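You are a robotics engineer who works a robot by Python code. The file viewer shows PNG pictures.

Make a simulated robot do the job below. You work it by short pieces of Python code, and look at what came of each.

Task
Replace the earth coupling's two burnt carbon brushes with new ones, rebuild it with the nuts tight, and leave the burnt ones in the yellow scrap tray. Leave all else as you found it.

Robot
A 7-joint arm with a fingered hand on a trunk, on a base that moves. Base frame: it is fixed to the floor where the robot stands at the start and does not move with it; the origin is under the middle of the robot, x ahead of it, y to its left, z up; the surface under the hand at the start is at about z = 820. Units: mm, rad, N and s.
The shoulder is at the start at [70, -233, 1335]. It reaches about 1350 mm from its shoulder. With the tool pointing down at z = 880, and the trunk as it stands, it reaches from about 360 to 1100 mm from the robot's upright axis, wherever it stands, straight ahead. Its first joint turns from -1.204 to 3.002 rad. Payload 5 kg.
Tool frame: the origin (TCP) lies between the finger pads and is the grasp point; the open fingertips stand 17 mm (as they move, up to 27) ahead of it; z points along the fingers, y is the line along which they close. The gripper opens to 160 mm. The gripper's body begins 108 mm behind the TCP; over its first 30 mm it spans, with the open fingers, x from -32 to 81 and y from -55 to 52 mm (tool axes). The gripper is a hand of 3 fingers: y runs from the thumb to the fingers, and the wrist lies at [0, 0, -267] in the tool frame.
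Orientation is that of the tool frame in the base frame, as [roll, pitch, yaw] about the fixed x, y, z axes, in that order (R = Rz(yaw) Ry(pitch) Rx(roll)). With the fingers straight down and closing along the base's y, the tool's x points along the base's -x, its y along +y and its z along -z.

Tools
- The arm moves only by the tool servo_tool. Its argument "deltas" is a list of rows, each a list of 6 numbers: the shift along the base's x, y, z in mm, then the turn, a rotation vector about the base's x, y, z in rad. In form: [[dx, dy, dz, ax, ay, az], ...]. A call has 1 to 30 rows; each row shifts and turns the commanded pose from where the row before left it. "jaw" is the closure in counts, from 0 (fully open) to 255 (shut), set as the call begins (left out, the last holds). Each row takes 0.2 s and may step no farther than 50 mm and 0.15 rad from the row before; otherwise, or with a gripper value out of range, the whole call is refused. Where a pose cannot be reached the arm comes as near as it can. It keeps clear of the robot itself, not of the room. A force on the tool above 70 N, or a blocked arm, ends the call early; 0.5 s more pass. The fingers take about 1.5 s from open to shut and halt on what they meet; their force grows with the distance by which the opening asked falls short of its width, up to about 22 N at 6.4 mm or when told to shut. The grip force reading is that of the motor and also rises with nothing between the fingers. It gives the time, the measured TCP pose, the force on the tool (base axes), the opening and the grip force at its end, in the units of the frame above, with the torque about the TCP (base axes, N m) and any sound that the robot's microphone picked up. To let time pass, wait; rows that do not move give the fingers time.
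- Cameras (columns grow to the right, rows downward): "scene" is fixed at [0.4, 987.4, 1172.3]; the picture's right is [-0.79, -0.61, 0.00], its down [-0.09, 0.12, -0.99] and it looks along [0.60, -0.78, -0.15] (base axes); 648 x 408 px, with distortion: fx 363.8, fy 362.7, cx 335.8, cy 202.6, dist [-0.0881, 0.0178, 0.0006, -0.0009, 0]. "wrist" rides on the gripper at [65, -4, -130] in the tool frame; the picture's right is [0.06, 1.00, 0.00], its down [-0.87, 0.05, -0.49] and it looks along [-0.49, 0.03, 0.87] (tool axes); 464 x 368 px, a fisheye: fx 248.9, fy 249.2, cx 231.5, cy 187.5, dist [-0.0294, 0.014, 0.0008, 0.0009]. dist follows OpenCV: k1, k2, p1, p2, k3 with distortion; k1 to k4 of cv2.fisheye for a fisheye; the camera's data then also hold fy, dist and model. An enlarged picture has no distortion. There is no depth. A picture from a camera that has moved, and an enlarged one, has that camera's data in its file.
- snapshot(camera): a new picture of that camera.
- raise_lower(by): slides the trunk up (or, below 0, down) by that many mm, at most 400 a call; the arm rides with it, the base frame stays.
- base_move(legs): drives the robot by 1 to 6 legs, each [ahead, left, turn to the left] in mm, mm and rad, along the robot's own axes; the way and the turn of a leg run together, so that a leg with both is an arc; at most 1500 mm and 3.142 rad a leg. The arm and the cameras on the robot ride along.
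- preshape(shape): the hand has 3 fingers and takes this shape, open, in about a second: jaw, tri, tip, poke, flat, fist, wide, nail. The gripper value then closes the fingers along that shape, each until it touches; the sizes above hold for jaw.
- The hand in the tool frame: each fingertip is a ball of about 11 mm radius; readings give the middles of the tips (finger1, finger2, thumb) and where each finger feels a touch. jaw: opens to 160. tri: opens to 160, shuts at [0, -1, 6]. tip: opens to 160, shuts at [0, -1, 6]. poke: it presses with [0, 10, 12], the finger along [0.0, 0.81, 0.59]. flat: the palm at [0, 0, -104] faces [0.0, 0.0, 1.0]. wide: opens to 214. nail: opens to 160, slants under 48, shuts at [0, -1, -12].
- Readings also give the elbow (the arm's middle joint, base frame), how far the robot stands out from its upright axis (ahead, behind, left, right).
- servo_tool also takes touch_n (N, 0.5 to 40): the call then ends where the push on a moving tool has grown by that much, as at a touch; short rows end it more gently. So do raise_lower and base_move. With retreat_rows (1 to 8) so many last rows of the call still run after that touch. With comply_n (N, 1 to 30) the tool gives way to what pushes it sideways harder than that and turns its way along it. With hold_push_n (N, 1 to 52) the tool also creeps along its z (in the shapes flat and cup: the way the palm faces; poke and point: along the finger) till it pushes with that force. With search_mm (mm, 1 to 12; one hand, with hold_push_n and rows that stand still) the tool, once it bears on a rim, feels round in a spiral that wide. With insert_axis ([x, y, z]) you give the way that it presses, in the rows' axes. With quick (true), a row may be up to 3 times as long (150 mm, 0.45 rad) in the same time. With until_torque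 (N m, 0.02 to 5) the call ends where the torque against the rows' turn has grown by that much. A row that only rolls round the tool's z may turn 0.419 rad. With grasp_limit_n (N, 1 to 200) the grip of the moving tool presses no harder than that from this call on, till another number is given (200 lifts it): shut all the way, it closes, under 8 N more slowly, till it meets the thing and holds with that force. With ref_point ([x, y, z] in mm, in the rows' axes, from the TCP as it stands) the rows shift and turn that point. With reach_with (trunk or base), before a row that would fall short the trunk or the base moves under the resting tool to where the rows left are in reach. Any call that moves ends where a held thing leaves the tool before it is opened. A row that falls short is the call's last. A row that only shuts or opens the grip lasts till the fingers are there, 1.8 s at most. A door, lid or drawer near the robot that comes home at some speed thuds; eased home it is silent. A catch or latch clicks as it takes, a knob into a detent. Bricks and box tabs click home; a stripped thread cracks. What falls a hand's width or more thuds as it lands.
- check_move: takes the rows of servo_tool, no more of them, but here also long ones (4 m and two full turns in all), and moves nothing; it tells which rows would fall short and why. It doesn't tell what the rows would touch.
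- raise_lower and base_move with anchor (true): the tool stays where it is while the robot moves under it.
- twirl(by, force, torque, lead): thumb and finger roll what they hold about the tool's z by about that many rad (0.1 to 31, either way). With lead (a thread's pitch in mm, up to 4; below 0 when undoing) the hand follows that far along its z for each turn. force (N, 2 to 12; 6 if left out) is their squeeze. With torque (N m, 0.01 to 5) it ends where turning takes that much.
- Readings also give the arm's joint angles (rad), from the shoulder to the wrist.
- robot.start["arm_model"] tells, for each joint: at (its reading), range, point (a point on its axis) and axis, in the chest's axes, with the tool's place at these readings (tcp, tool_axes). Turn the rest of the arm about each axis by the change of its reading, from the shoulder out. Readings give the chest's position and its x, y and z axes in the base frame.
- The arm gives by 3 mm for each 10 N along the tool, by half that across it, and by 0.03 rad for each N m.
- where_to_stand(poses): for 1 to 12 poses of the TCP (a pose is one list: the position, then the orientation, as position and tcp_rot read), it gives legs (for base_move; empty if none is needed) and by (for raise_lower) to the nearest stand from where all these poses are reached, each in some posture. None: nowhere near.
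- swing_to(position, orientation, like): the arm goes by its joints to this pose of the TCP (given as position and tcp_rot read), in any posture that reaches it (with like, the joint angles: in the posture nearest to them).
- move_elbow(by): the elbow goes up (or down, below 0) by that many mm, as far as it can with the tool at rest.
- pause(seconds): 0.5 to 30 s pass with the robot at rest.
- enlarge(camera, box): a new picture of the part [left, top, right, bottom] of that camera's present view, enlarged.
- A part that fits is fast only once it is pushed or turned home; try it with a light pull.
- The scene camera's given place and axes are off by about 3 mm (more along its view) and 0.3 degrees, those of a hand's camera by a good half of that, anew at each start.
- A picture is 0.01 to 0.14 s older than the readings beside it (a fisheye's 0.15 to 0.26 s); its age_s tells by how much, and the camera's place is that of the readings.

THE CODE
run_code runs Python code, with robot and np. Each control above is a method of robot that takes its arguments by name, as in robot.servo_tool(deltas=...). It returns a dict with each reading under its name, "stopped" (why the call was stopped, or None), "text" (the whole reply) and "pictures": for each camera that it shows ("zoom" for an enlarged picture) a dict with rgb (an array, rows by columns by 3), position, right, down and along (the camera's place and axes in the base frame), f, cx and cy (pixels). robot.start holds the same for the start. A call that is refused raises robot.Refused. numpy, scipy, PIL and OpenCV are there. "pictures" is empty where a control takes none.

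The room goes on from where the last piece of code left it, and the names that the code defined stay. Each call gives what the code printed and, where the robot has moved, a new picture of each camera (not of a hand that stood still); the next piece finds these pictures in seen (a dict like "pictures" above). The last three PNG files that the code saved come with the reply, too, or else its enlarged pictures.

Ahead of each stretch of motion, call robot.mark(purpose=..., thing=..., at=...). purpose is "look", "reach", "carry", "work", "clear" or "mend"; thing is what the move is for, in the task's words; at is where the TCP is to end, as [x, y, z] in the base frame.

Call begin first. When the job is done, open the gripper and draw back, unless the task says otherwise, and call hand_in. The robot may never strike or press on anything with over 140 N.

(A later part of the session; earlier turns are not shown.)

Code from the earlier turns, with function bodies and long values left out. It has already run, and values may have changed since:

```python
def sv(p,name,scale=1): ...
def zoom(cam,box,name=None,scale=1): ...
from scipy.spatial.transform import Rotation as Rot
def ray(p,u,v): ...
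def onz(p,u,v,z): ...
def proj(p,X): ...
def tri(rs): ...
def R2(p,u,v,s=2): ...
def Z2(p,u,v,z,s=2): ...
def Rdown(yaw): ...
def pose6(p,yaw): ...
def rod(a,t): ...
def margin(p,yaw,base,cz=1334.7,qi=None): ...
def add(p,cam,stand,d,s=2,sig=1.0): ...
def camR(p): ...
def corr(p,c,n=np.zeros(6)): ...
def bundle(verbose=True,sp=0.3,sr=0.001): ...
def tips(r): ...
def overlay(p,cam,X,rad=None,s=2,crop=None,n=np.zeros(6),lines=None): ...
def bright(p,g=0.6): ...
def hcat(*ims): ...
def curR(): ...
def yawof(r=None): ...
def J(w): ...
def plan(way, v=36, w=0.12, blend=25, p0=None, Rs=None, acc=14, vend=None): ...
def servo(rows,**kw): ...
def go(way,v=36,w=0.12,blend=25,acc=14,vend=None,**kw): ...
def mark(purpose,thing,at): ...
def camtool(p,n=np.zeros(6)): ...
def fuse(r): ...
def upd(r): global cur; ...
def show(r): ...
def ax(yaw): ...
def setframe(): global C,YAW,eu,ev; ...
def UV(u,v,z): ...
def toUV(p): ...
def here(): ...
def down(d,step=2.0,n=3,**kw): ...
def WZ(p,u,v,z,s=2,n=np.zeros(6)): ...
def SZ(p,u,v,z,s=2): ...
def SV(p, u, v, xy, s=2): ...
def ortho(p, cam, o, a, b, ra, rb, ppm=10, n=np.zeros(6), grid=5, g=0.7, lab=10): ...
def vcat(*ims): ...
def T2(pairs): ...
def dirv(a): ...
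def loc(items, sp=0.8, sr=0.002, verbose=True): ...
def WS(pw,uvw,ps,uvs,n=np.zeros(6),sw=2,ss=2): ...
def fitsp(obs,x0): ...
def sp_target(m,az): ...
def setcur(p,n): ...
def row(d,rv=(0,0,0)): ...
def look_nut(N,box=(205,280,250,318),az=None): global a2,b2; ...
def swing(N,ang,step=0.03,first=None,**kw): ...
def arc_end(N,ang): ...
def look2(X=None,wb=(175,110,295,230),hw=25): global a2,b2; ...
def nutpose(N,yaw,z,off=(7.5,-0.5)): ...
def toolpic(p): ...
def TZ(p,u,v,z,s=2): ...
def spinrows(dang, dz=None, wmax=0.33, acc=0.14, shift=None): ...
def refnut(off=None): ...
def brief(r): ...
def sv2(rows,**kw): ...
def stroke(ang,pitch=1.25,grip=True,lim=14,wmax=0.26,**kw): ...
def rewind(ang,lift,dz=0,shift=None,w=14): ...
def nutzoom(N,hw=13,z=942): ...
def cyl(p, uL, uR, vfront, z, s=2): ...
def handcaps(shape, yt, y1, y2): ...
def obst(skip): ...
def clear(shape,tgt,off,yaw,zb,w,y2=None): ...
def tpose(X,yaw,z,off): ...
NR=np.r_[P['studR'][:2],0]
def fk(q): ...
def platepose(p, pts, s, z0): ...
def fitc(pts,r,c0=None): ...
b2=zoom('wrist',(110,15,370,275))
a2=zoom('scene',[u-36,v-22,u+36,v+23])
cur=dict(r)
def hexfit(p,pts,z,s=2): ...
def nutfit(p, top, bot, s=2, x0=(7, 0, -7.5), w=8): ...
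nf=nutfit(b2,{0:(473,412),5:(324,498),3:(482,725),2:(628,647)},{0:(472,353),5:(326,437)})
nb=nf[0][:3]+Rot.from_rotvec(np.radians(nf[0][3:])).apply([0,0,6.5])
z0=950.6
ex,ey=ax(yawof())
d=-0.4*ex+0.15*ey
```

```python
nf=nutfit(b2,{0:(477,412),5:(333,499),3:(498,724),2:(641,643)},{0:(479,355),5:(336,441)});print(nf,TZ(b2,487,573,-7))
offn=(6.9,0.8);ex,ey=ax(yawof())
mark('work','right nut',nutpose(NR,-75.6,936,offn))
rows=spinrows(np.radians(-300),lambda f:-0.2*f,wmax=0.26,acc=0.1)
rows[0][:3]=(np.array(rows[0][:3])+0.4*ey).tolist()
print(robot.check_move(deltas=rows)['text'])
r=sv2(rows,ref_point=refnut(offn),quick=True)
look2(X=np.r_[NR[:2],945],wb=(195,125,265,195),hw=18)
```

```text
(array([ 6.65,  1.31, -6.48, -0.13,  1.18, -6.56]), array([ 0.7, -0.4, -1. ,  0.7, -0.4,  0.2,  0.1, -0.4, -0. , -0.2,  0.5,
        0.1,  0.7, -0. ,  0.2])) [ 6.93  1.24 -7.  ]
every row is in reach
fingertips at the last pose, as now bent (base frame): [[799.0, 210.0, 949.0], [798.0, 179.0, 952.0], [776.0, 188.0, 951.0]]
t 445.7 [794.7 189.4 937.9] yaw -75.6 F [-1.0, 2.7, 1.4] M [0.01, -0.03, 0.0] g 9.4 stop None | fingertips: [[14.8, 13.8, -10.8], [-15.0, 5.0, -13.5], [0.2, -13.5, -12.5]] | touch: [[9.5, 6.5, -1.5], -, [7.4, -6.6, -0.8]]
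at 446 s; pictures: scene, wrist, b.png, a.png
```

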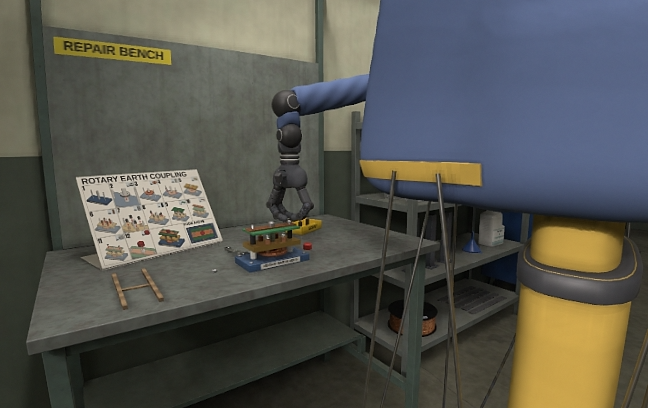

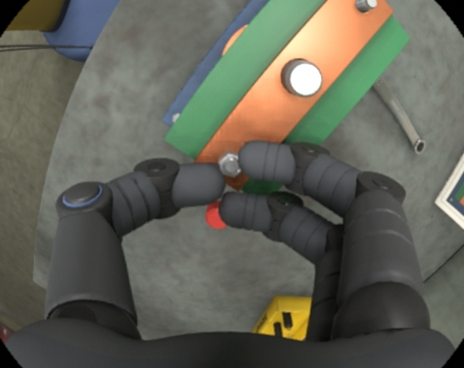

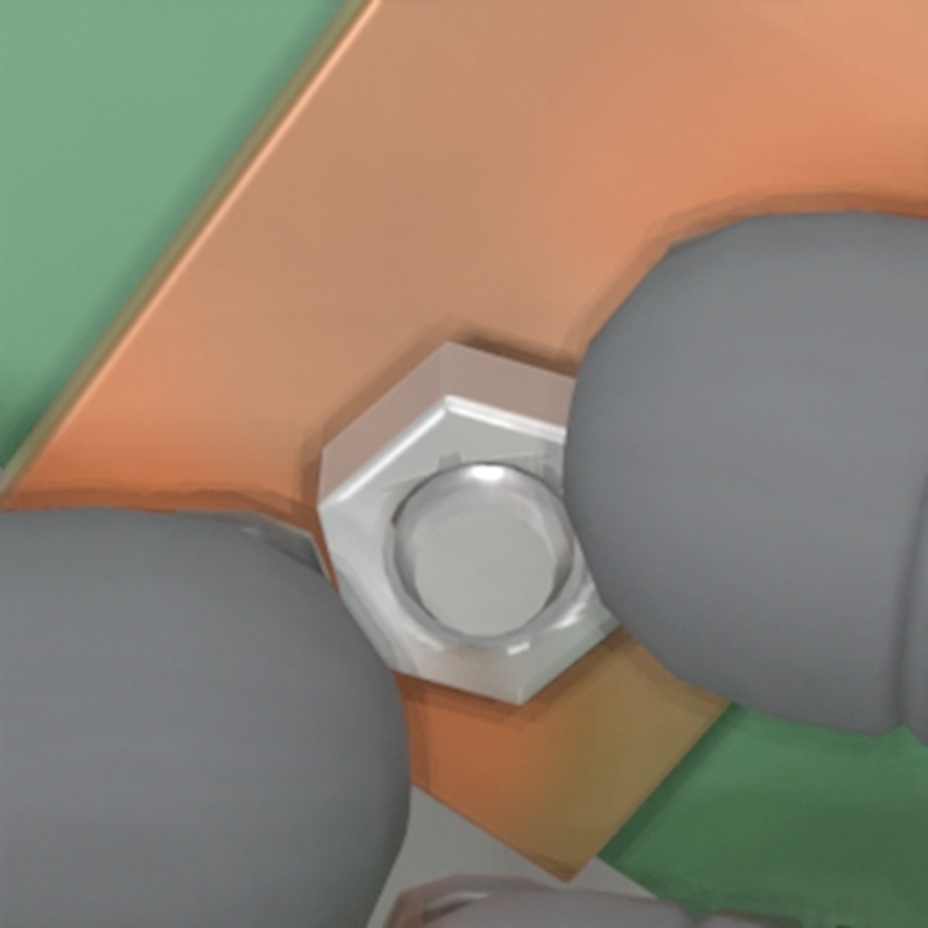

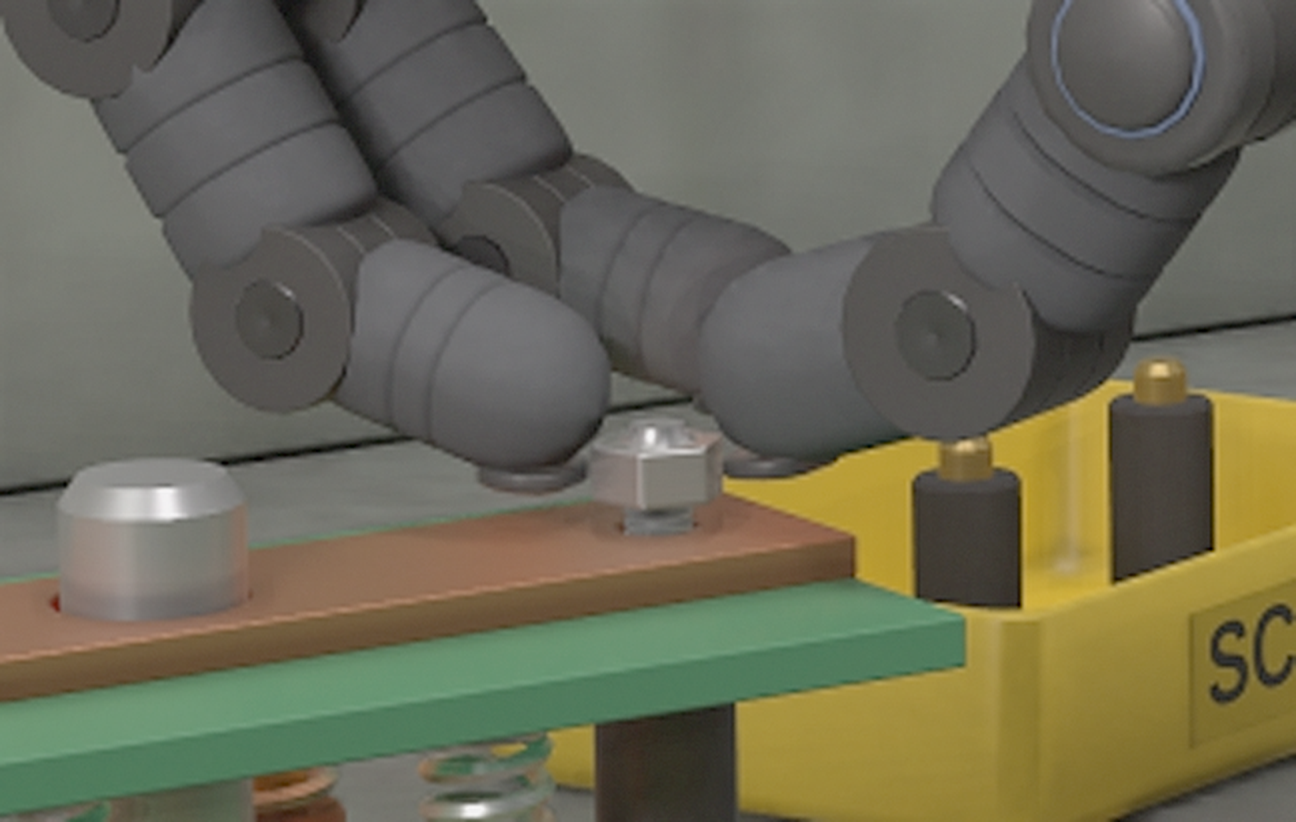

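```python
def nuth(N):
    im=nutzoom(N);return im
OFF=(6.9,0.8);ex,ey=ax(224.4);z=here()[2]
mark('work','right nut',nutpose(NR,224.4,936.1,(7.4,0.3)))
r=rewind(300,944.3-z,dz=936.1-z,shift=-0.5*ex+0.5*ey,w=15);OFF=(7.4,0.3)
look2(X=np.r_[NR[:2],945],wb=(195,125,265,195),hw=18)
```

```text
t 450.4 [788.4 191.1 936.2] yaw -135.5 F [0.2, -1.1, -0.8] M [0.0, 0.0, -0.01] g 0.0 stop None | fingertips: [[15.1, 18.3, -12.1], [-13.8, 18.2, -11.8], [-0.4, -20.1, -13.4]]
at 450 s; pictures: scene, wrist, b.png, a.png
```

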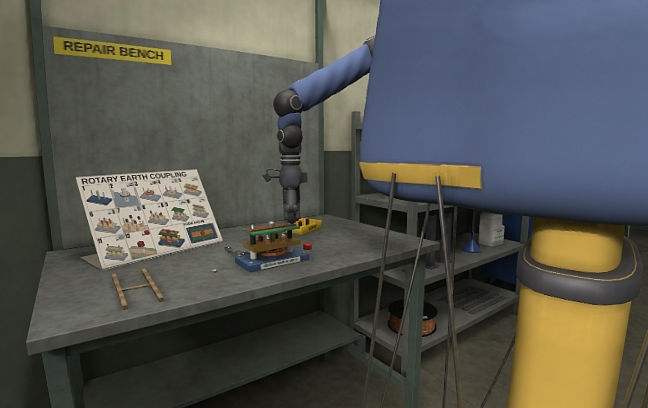

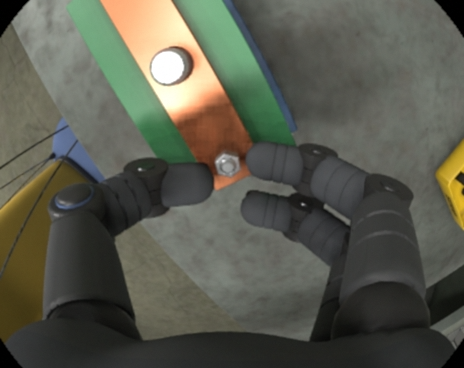

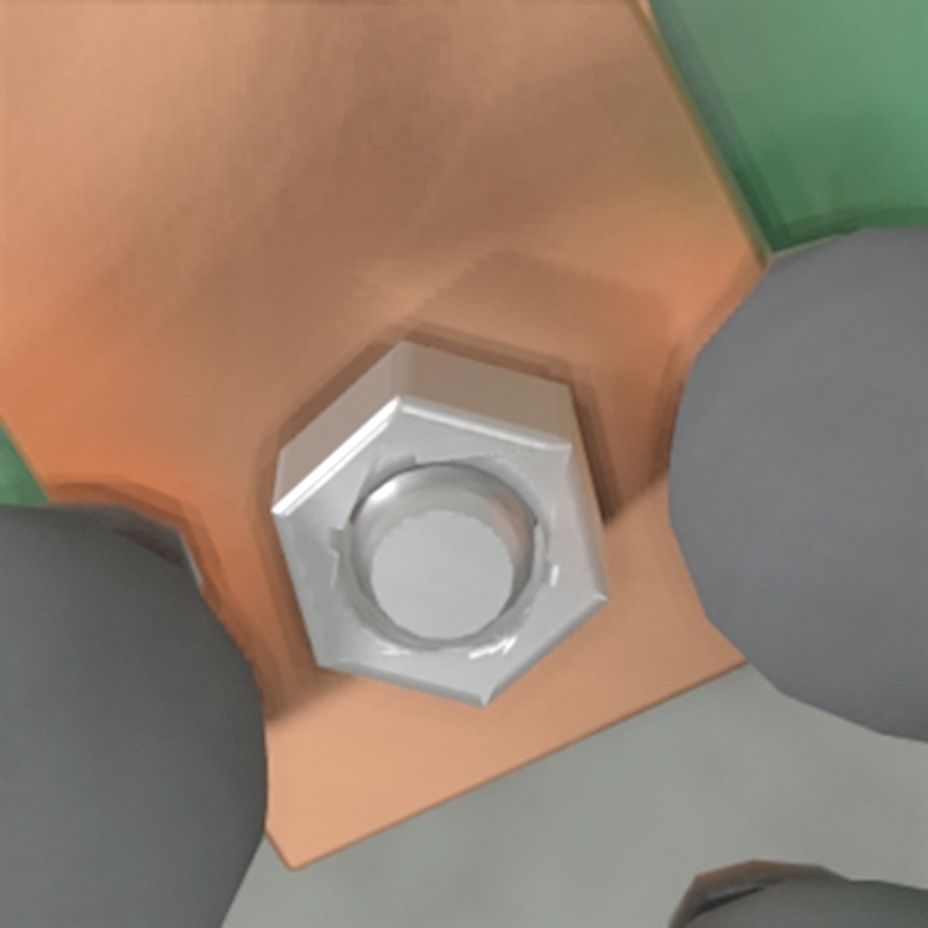

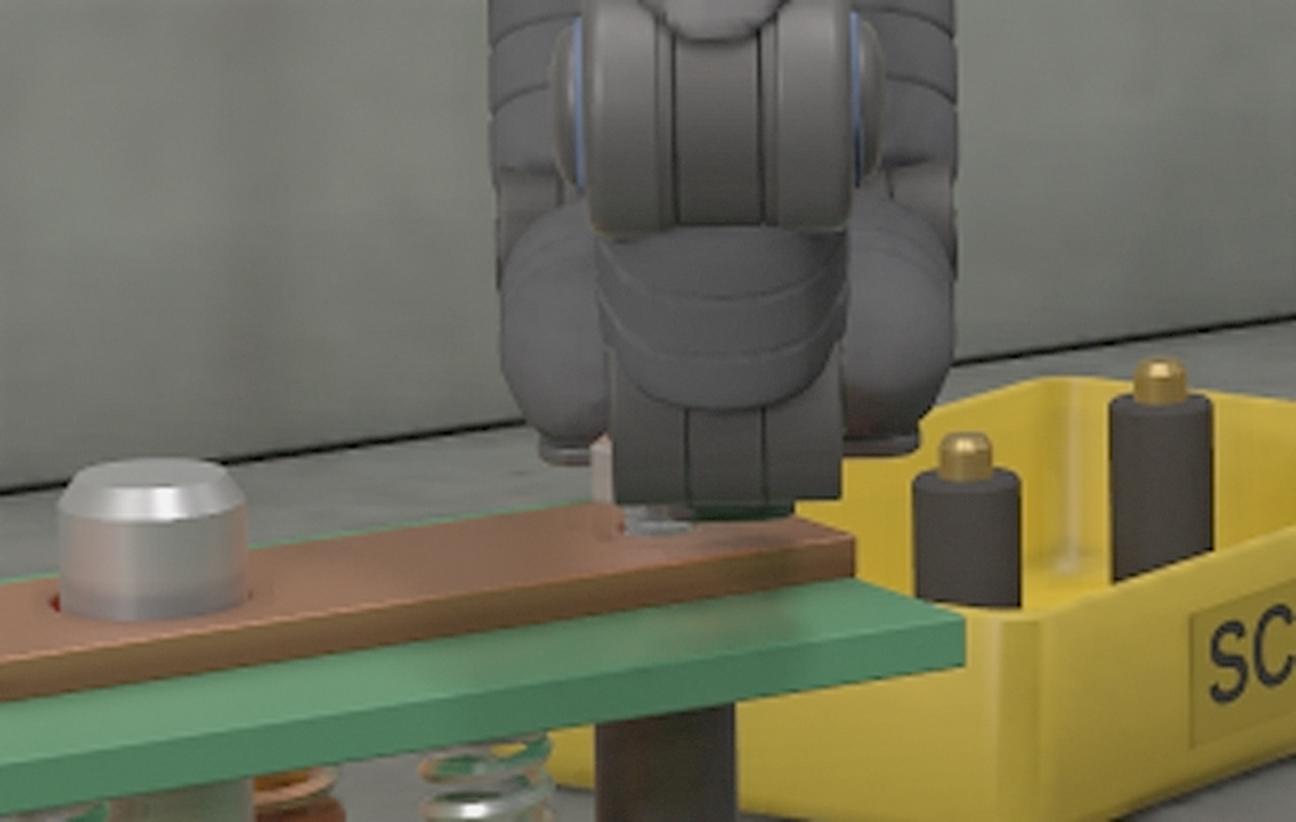

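```python
nf=nutfit(b2,{0:(398,397),1:(571,446),2:(608,598),3:(485,707),4:(318,665),5:(273,513)},{0:(404,340),1:(569,384),5:(281,452)},x0=(7.5,0,-6));print(nf)
OFF=(float(np.clip(nf[0][0],7,8.3)),float(nf[0][1]))
for k in range(2):
    mark('work','right nut',nutpose(NR,-75.6,935-k,OFF))
    r=stroke(-300,lim=12,until_torque=0.25)
    if r['stopped'] or k==1: break
    z=here()[2];r=rewind(300,944.0-z,dz=935.1-z,w=15)
look2(X=np.r_[NR[:2],945],wb=(195,125,265,195),hw=18)
nutzoom(NR).save('c.png')
```

```text
(array([  7.68,  -0.71,  -7.35,  -0.48,   1.43, -17.36]), array([-0. ,  0.6, -0.1, -0.7,  1.2,  1.1, -0.1, -0.6,  0.7, -0.7, -0.4,
       -0.7, -1. ,  0.4, -0.4,  1. ,  0. , -0.4, -0.9, -0.1,  0.2]))
t 455.8 [795.7 189.2 935.1] yaw -75.8 F [-1.1, -4.0, 3.7] M [0.06, -0.05, 0.01] g 12.5 stop None | fingertips: [[14.5, 13.8, -10.7], [-14.2, 5.2, -14.7], [-0.1, -14.4, -12.3]] | touch: [[8.9, 6.6, -0.2], -, [6.9, -5.8, -1.4]]
t 461.3 [787.1 190.8 934.4] yaw -135.4 F [0.7, -0.1, 0.7] M [-0.02, -0.02, 0.02] g 0.1 stop None | fingertips: [[15.1, 17.8, -10.8], [-15.1, 17.6, -11.9], [-0.1, -20.6, -13.0]]
t 466.8 [795.6 189.6 933.9] yaw -75.6 F [-1.2, -2.2, 3.8] M [0.05, -0.04, 0.01] g 11.8 stop None | fingertips: [[14.8, 13.8, -9.5], [-14.7, 4.8, -13.3], [-0.2, -14.0, -12.8]] | touch: [[8.3, 7.0, -1.2], -, [6.7, -6.3, -1.7]]
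at 467 s; pictures: scene, wrist, b.png, a.png, c.png
```

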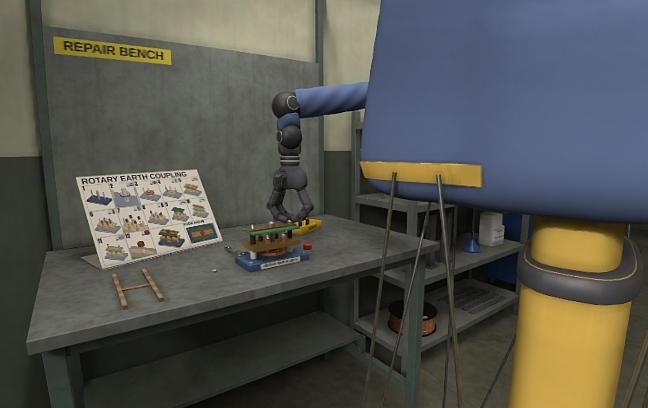

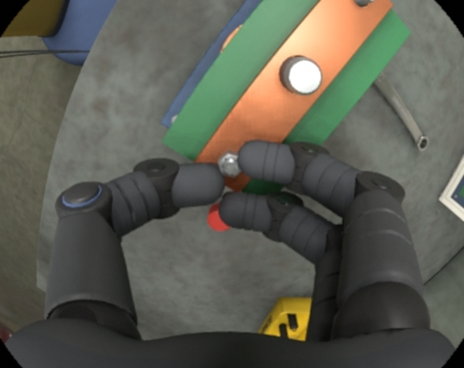

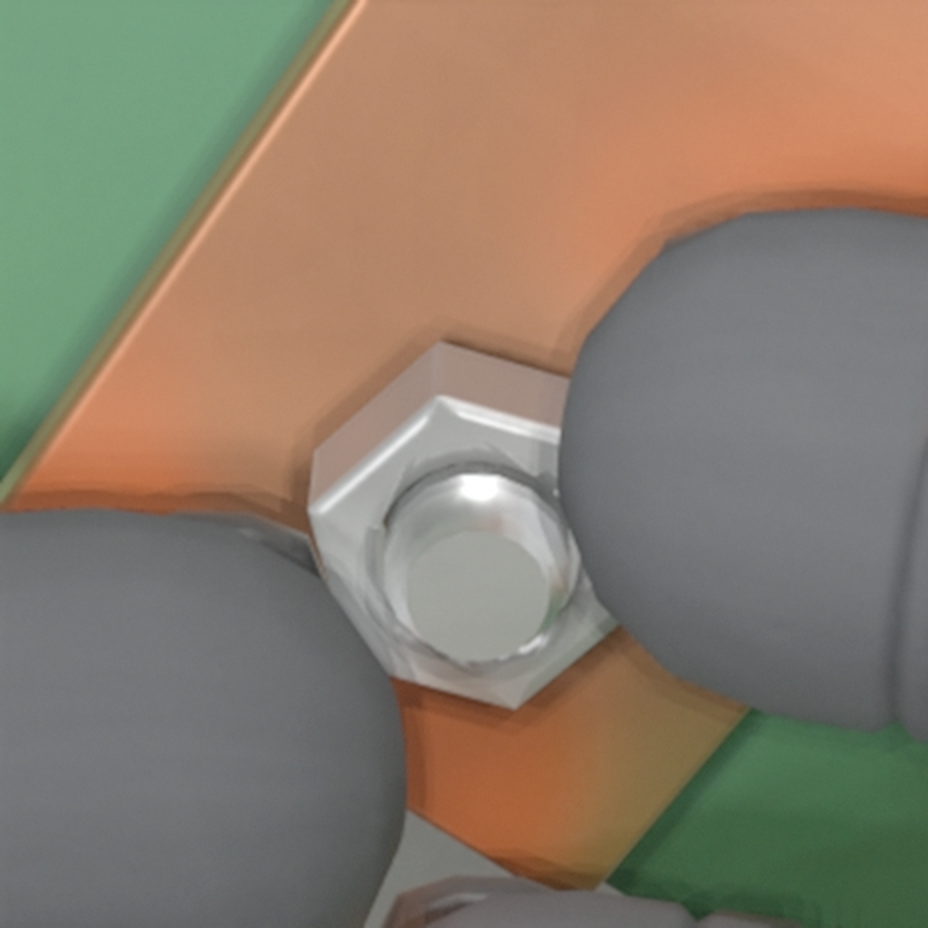

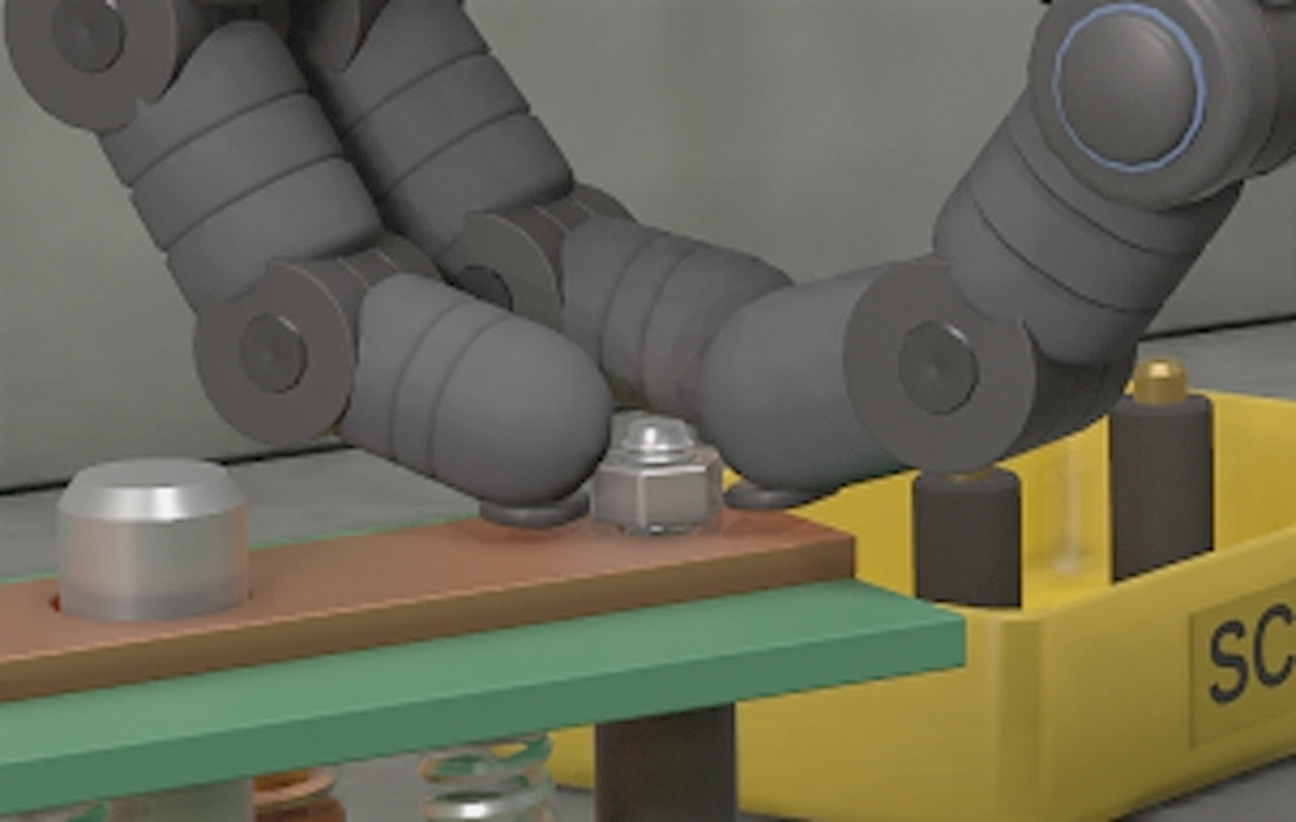

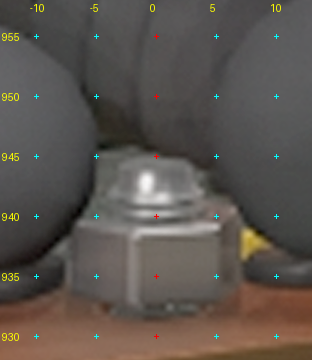

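```python
mark('work','right nut',nutpose(NR,-75.6,933,OFF))
z=here()[2];r=rewind(300,944.0-z,dz=934.2-z,w=15)
r=stroke(-300,lim=14,until_torque=0.25)
look2(X=np.r_[NR[:2],945],wb=(195,125,265,195),hw=18)
nutzoom(NR).save('c.png')
```

```text
t 472.3 [788.6 191.7 931.4] yaw -135.0 F [0.3, 0.3, 0.3] M [0.0, -0.01, -0.03] g 0.1 stop None | fingertips: [[14.7, 17.7, -10.7], [-15.5, 18.7, -11.6], [0.9, -20.6, -13.0]]
t 477.7 [795.5 189.  931.2] yaw -75.7 F [-1.5, -2.9, 2.1] M [0.07, 0.05, 0.07] g 14.3 stop None | fingertips: [[15.2, 13.1, -11.0], [-14.8, 4.9, -15.4], [0.3, -14.3, -12.3]] | touch: [[11.7, 7.2, -3.9], -, [6.8, -6.3, -2.0]]
at 478 s; pictures: scene, wrist, b.png, a.png, c.png
```

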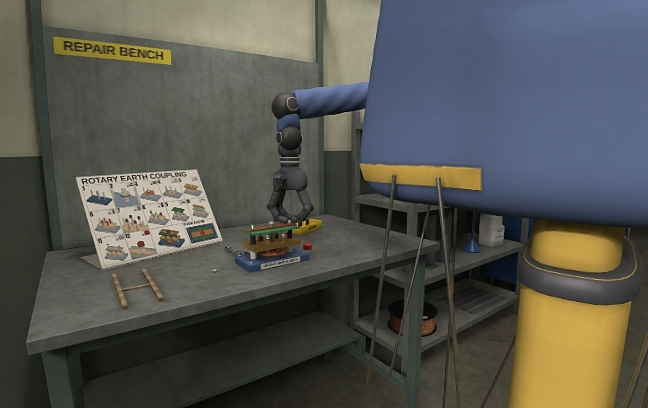

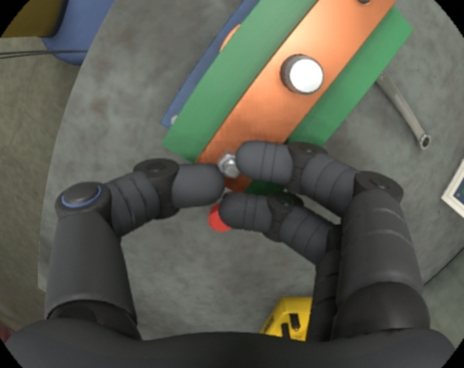

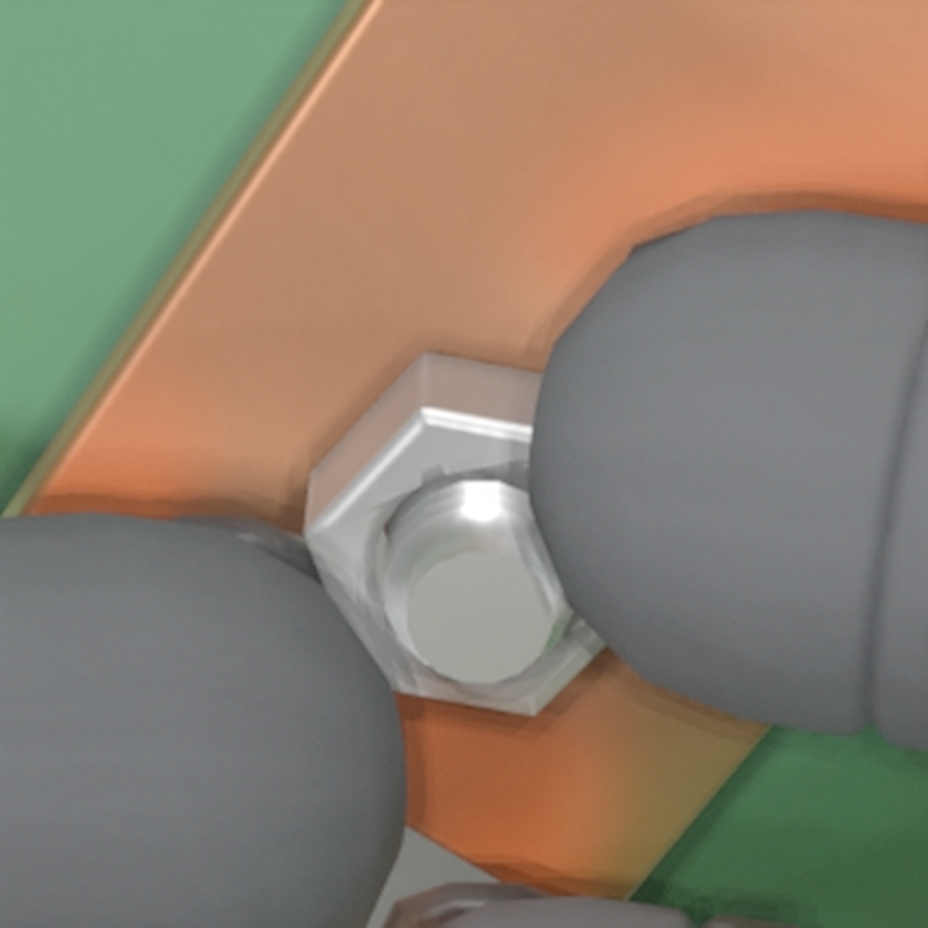

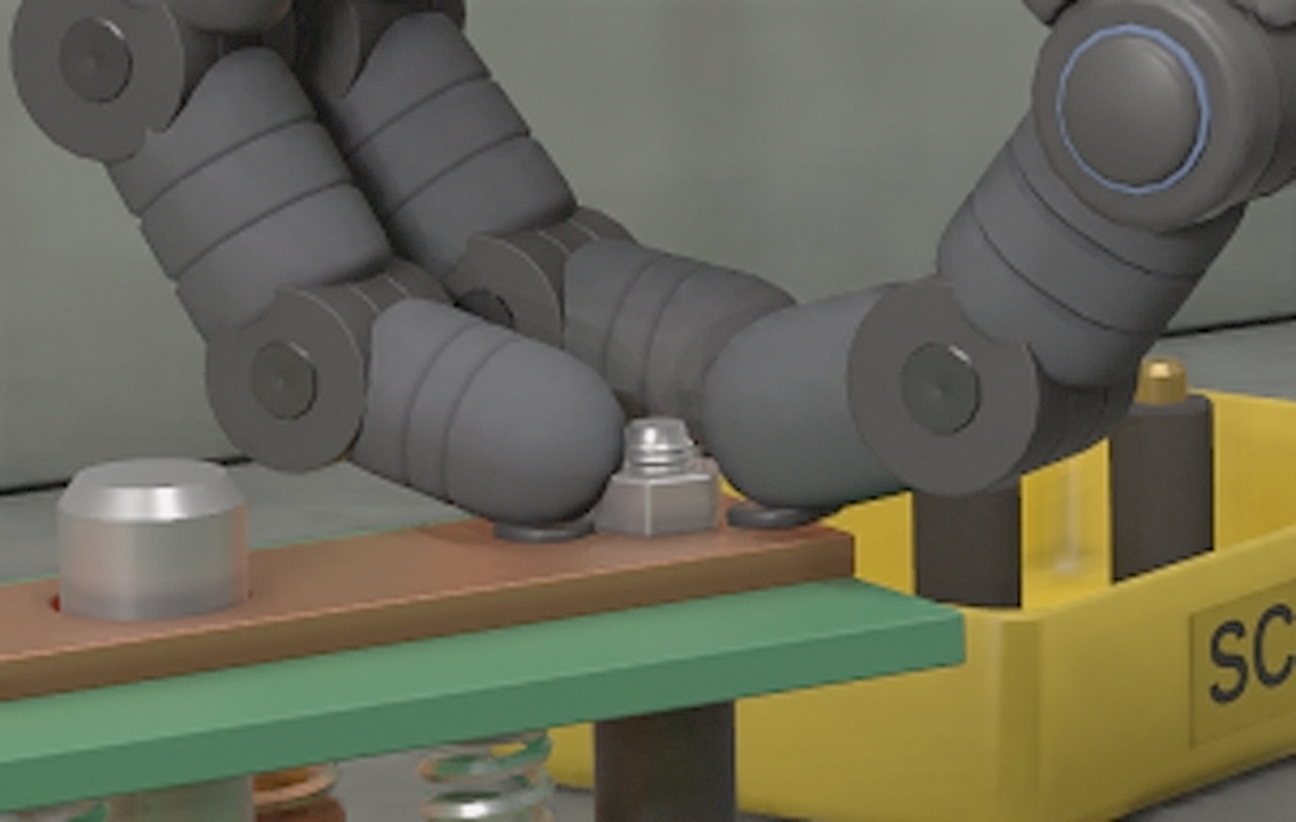

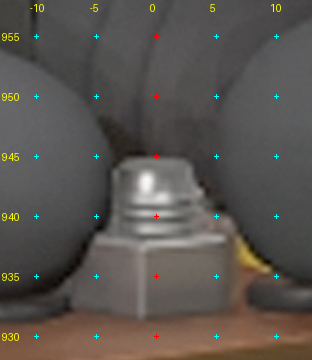

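```python
mark('work','right nut',nutpose(NR,-20,932.3,OFF))
r=rewind(300,13.0,dz=2.2,w=15)
look2(X=np.r_[NR[:2],945],wb=(195,125,265,195),hw=18);sv(bright(b2),'c.png',2);RB0=b2
r=stroke(-300,pitch=0.8,lim=200,wmax=0.18,until_torque=0.25)
look2(X=np.r_[NR[:2],945],wb=(195,125,265,195),hw=18)
```

```text
t 483.2 [788.  190.9 933.3] yaw -135.2 F [0.3, -0.8, -0.3] M [0.0, 0.04, -0.02] g 0.0 stop None | fingertips: [[14.0, 18.1, -12.3], [-15.4, 18.3, -11.9], [0.3, -20.3, -13.7]]
Traceback (most recent call last):
  File "code146", line 4, in <module>
    r=stroke(-300,pitch=0.8,lim=200,wmax=0.18,until_torque=0.25)
  File "code56", line 8, in stroke
    return sv2(rows,ref_point=refnut(),quick=True,**kw)
  File "code56", line 4, in sv2
    r=upd(robot.servo_tool(deltas=[[float(x) for x in q] for q in rows],**kw));brief(r);return r
          ~~~~~~~~~~~~~~~~^^^^^^^^^^^^^^^^^^^^^^^^^^^^^^^^^^^^^^^^^^^^^^^^^^^
Refused: the rows must be a list of 1 to 30 entries
at 483 s; pictures: scene, wrist, b.png, a.png, c.png
```

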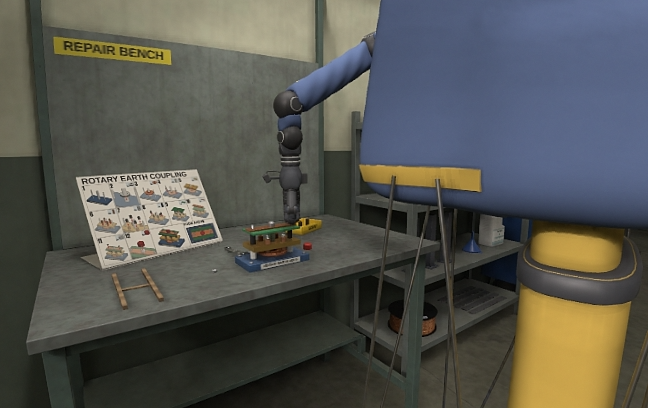

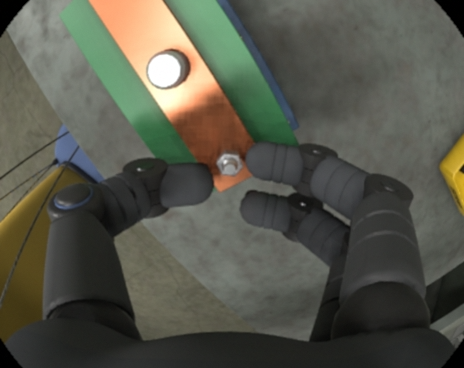

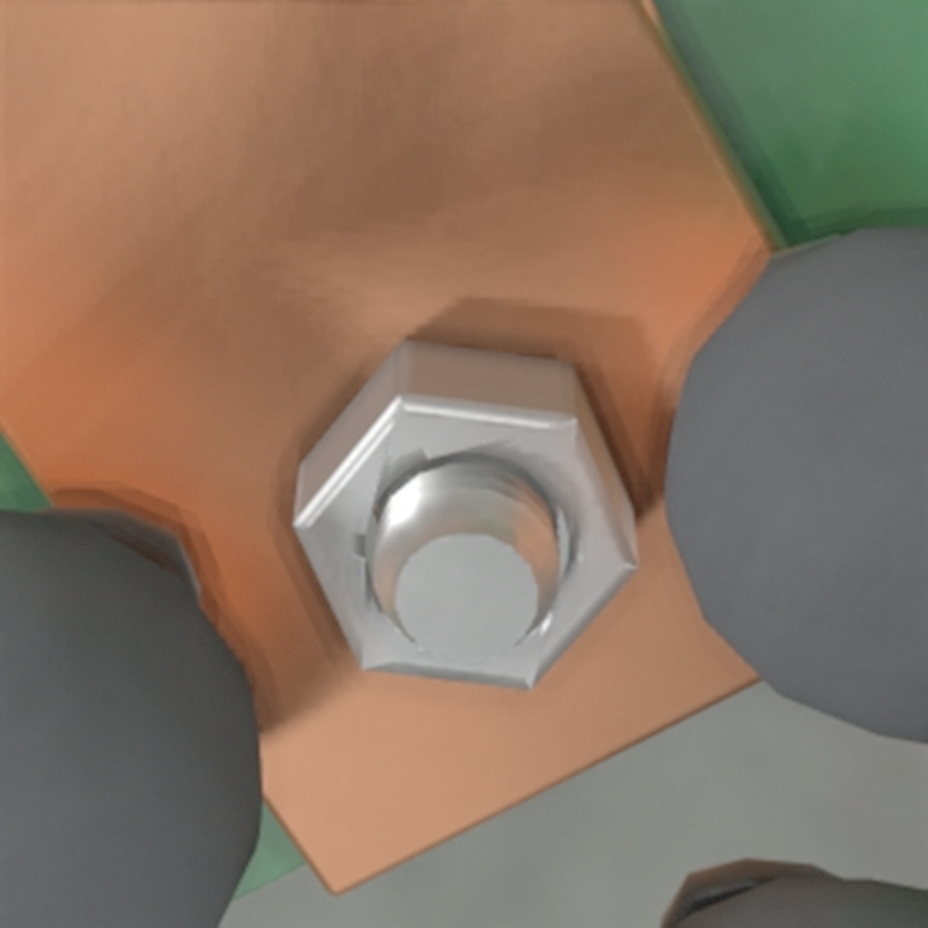

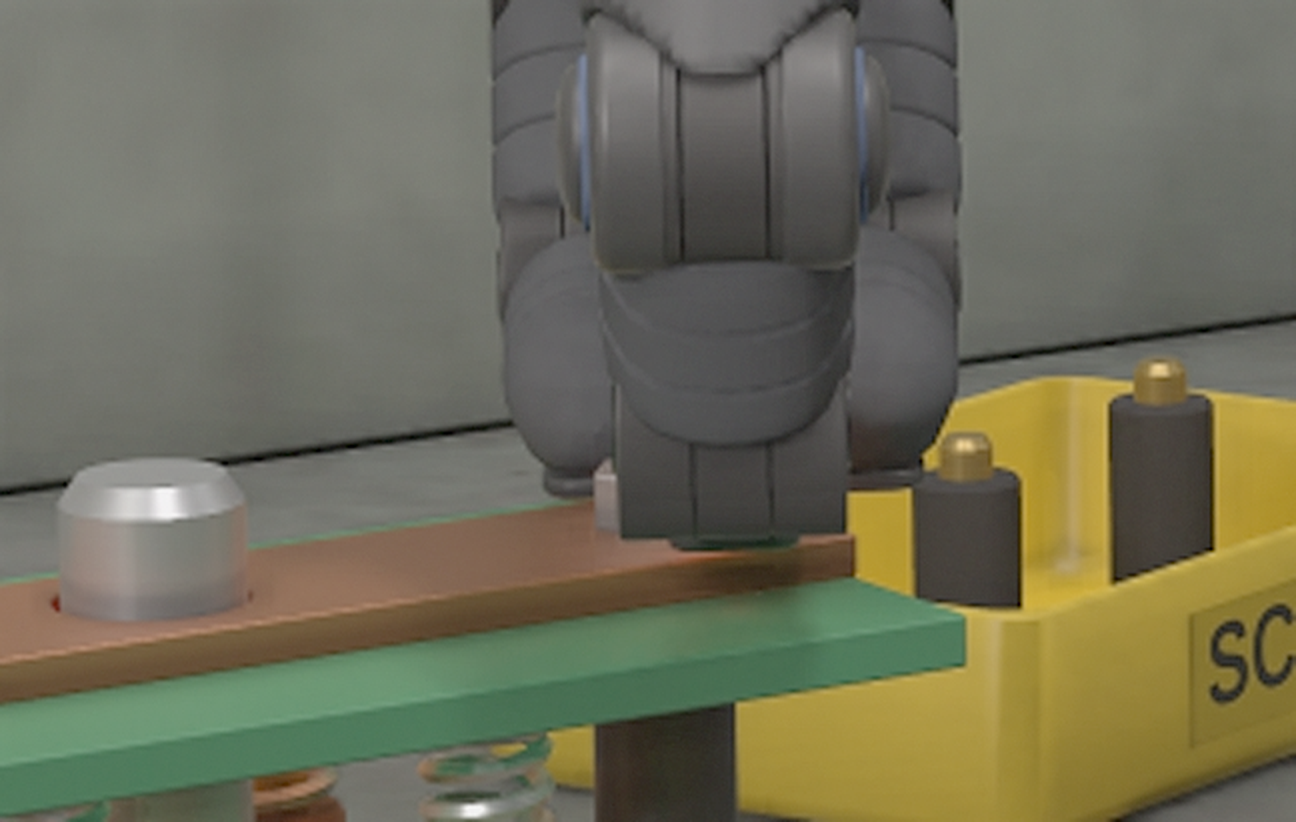

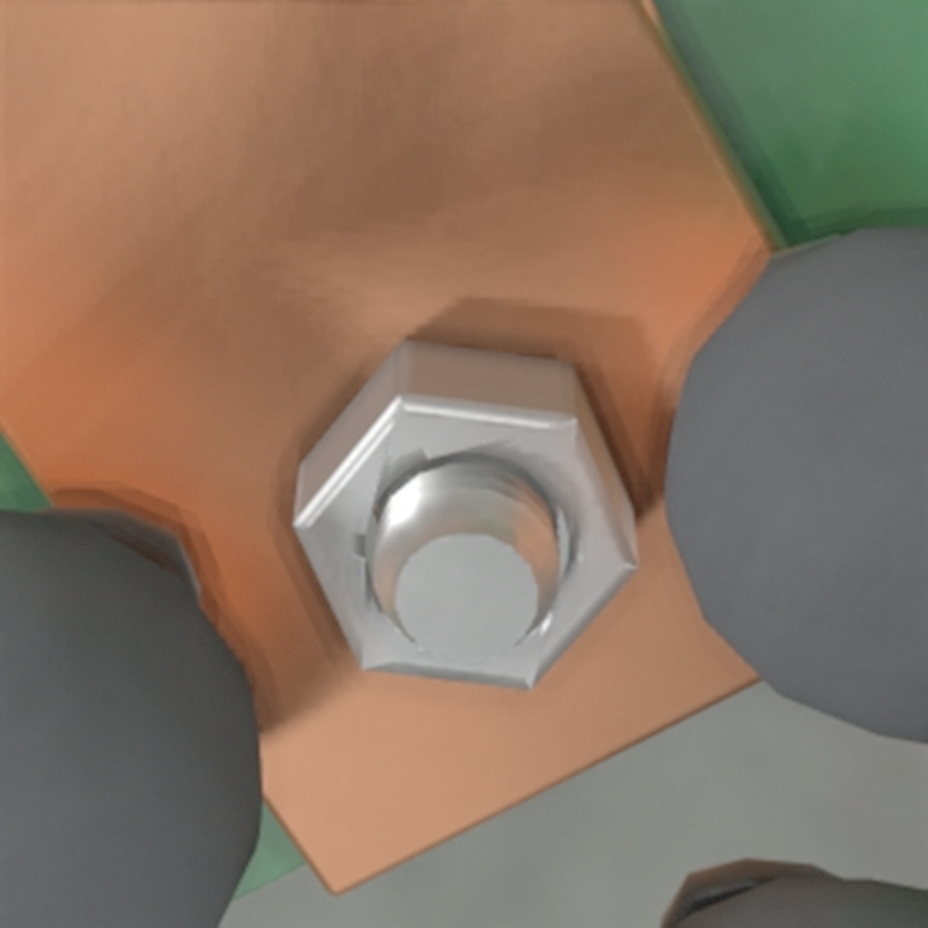

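```python
nf=nutfit(b2,{0:(400,396),1:(577,419),2:(637,567),3:(532,688),4:(364,669),5:(294,526)},{0:(404,340),1:(574,360),5:(301,466)},x0=(7.5,0,-6));print(nf)
OFF=(float(np.clip(nf[0][0],7,8.3)),float(nf[0][1]))
r=stroke(-300,pitch=1.1,lim=200,wmax=0.2,until_torque=0.25)
look2(X=np.r_[NR[:2],945],wb=(195,125,265,195),hw=18)
nutzoom(NR).save('c.png')
```

```text
(array([  7.68,   0.37,  -6.16,  -0.2 ,   1.28, -25.68]), array([-0.2,  0.3, -0.3, -0.1,  1.4,  0.2,  0.2,  0.2, -0.2, -0.5,  0.2,
       -0.6, -0.6,  0.1, -0.6,  0.9,  0.2, -0.5, -0.1, -0. ,  0.2]))
t 489.8 [795.  188.1 933.2] yaw -75.2 F [0.8, -1.1, 1.0] M [0.06, -0.04, 0.16] g 21.8 stop None | fingertips: [[14.3, 14.5, -9.5], [-14.5, 0.8, -15.6], [0.2, -13.2, -12.5]] | touch: [[9.8, 8.1, -0.4], -, [5.4, -6.4, -2.0]]
at 490 s; pictures: scene, wrist, b.png, a.png, c.png
```

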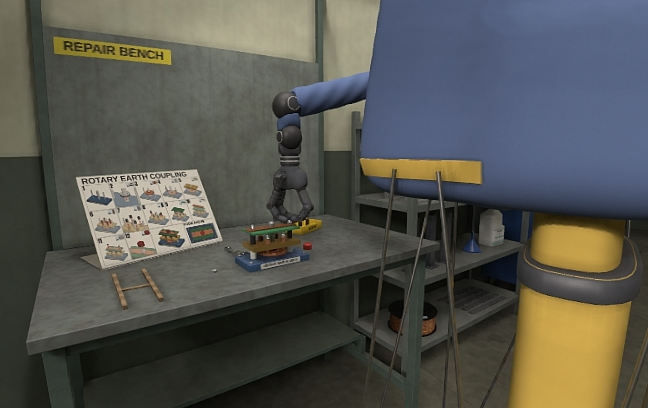

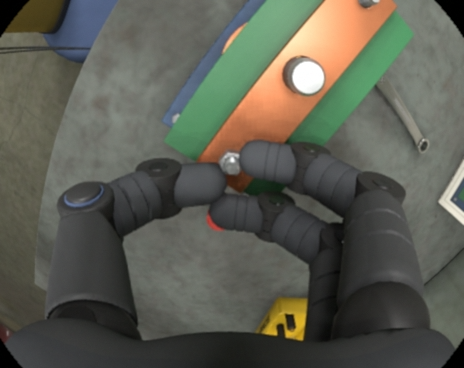

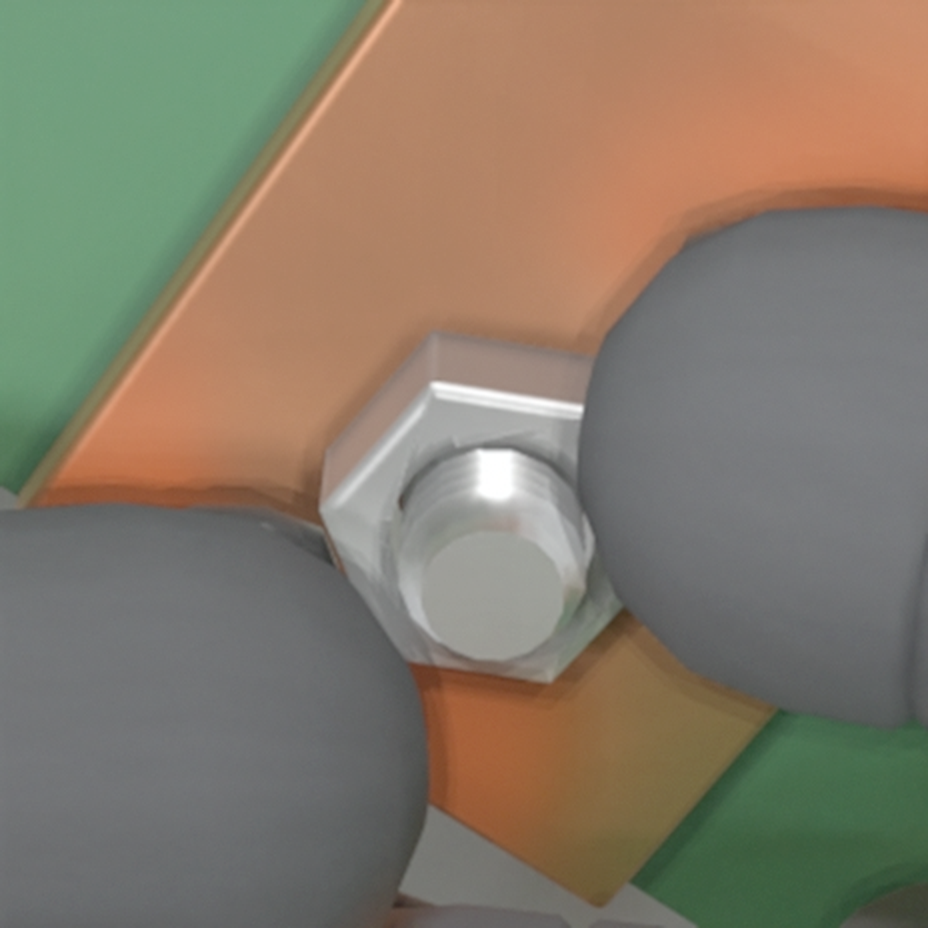

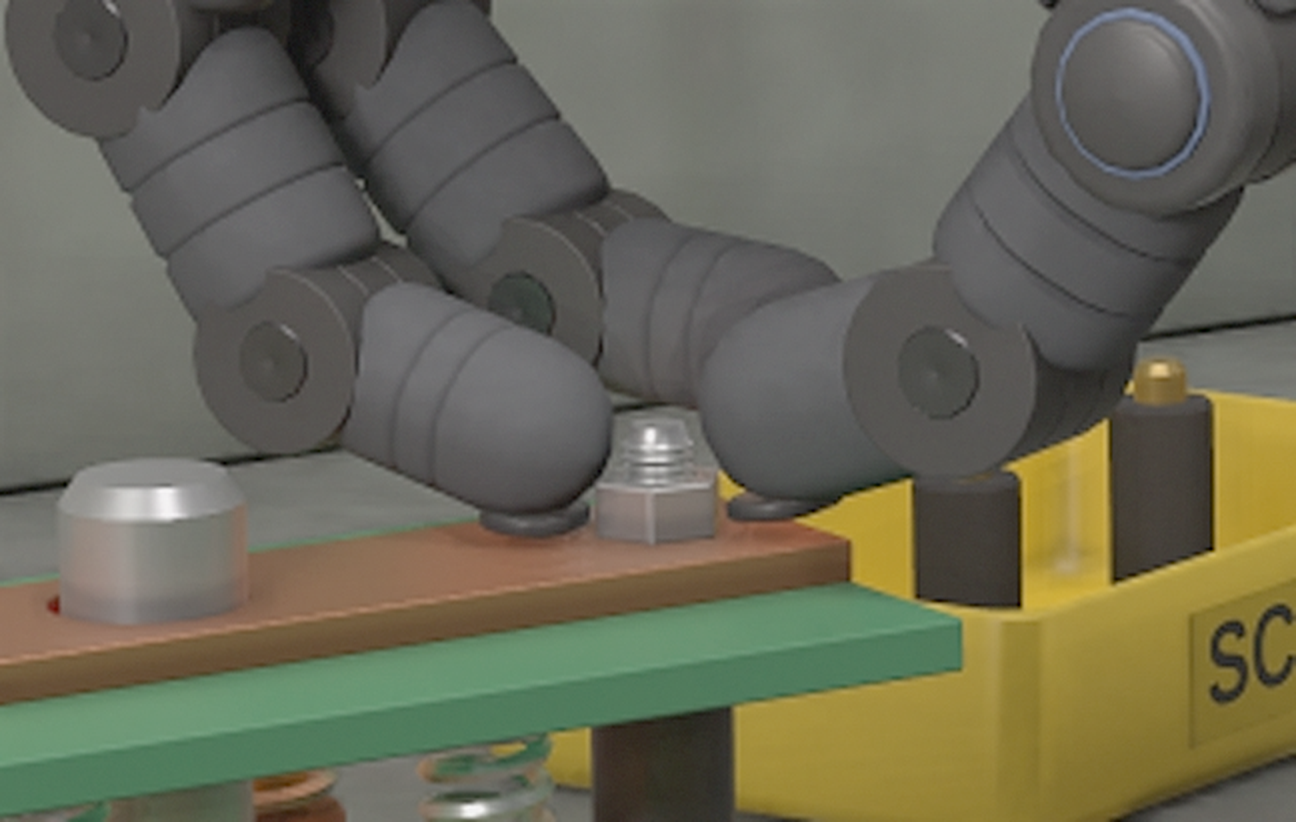

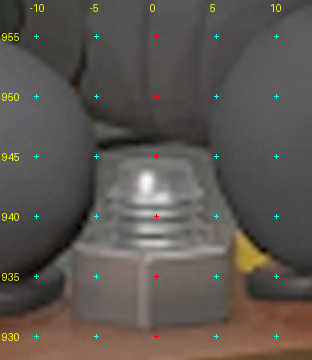

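```python
print([l for l in cur['text'].split('\n') if l.startswith(('joint','trunk'))])
RB1=b2
r=servo([row([0,0,0],(0,0,-0.05))]*4+[[0]*6]*2,ref_point=refnut(),until_torque=0.2)
look2(X=np.r_[NR[:2],945],wb=(195,125,265,195),hw=18)
```

```text
['joint angles: [1.552, 0.681, -1.873, 2.012, -1.293, -0.154, 2.625]', "joints allow a turn about the tool's z of: [0.349, -5.76]", 'trunk travel left (down, up): [-821.0, 119.0]']
t 491.0 pos [793.24, 188.81, 934.16] (read [795.2, 188.1, 933.2] cam [792.4 189.1 934.6] ) yaw -86.4 rot [3.1368, -0.0039] F [-1.6, -3.4, 1.5] M [0.05, -0.03, 0.2] w 0.1 g 22.2 stop None
   mean force: [-2.01, -3.1, 1.4] | fingertips: [[14.3, 14.5, -9.5], [-14.5, 0.8, -15.6], [0.2, -13.2, -12.5]] | touch: [[9.5, 8.2, 0.0], -, [4.6, -5.6, -2.3]] | joint angles: [1.536, 0.686, -1.854, 2.016, -1.306, -0.162, 2.819] | joints allow a turn about the tool's z of: [0.175, -5.934]
at 491 s; pictures: scene, wrist, b.png, a.png
```

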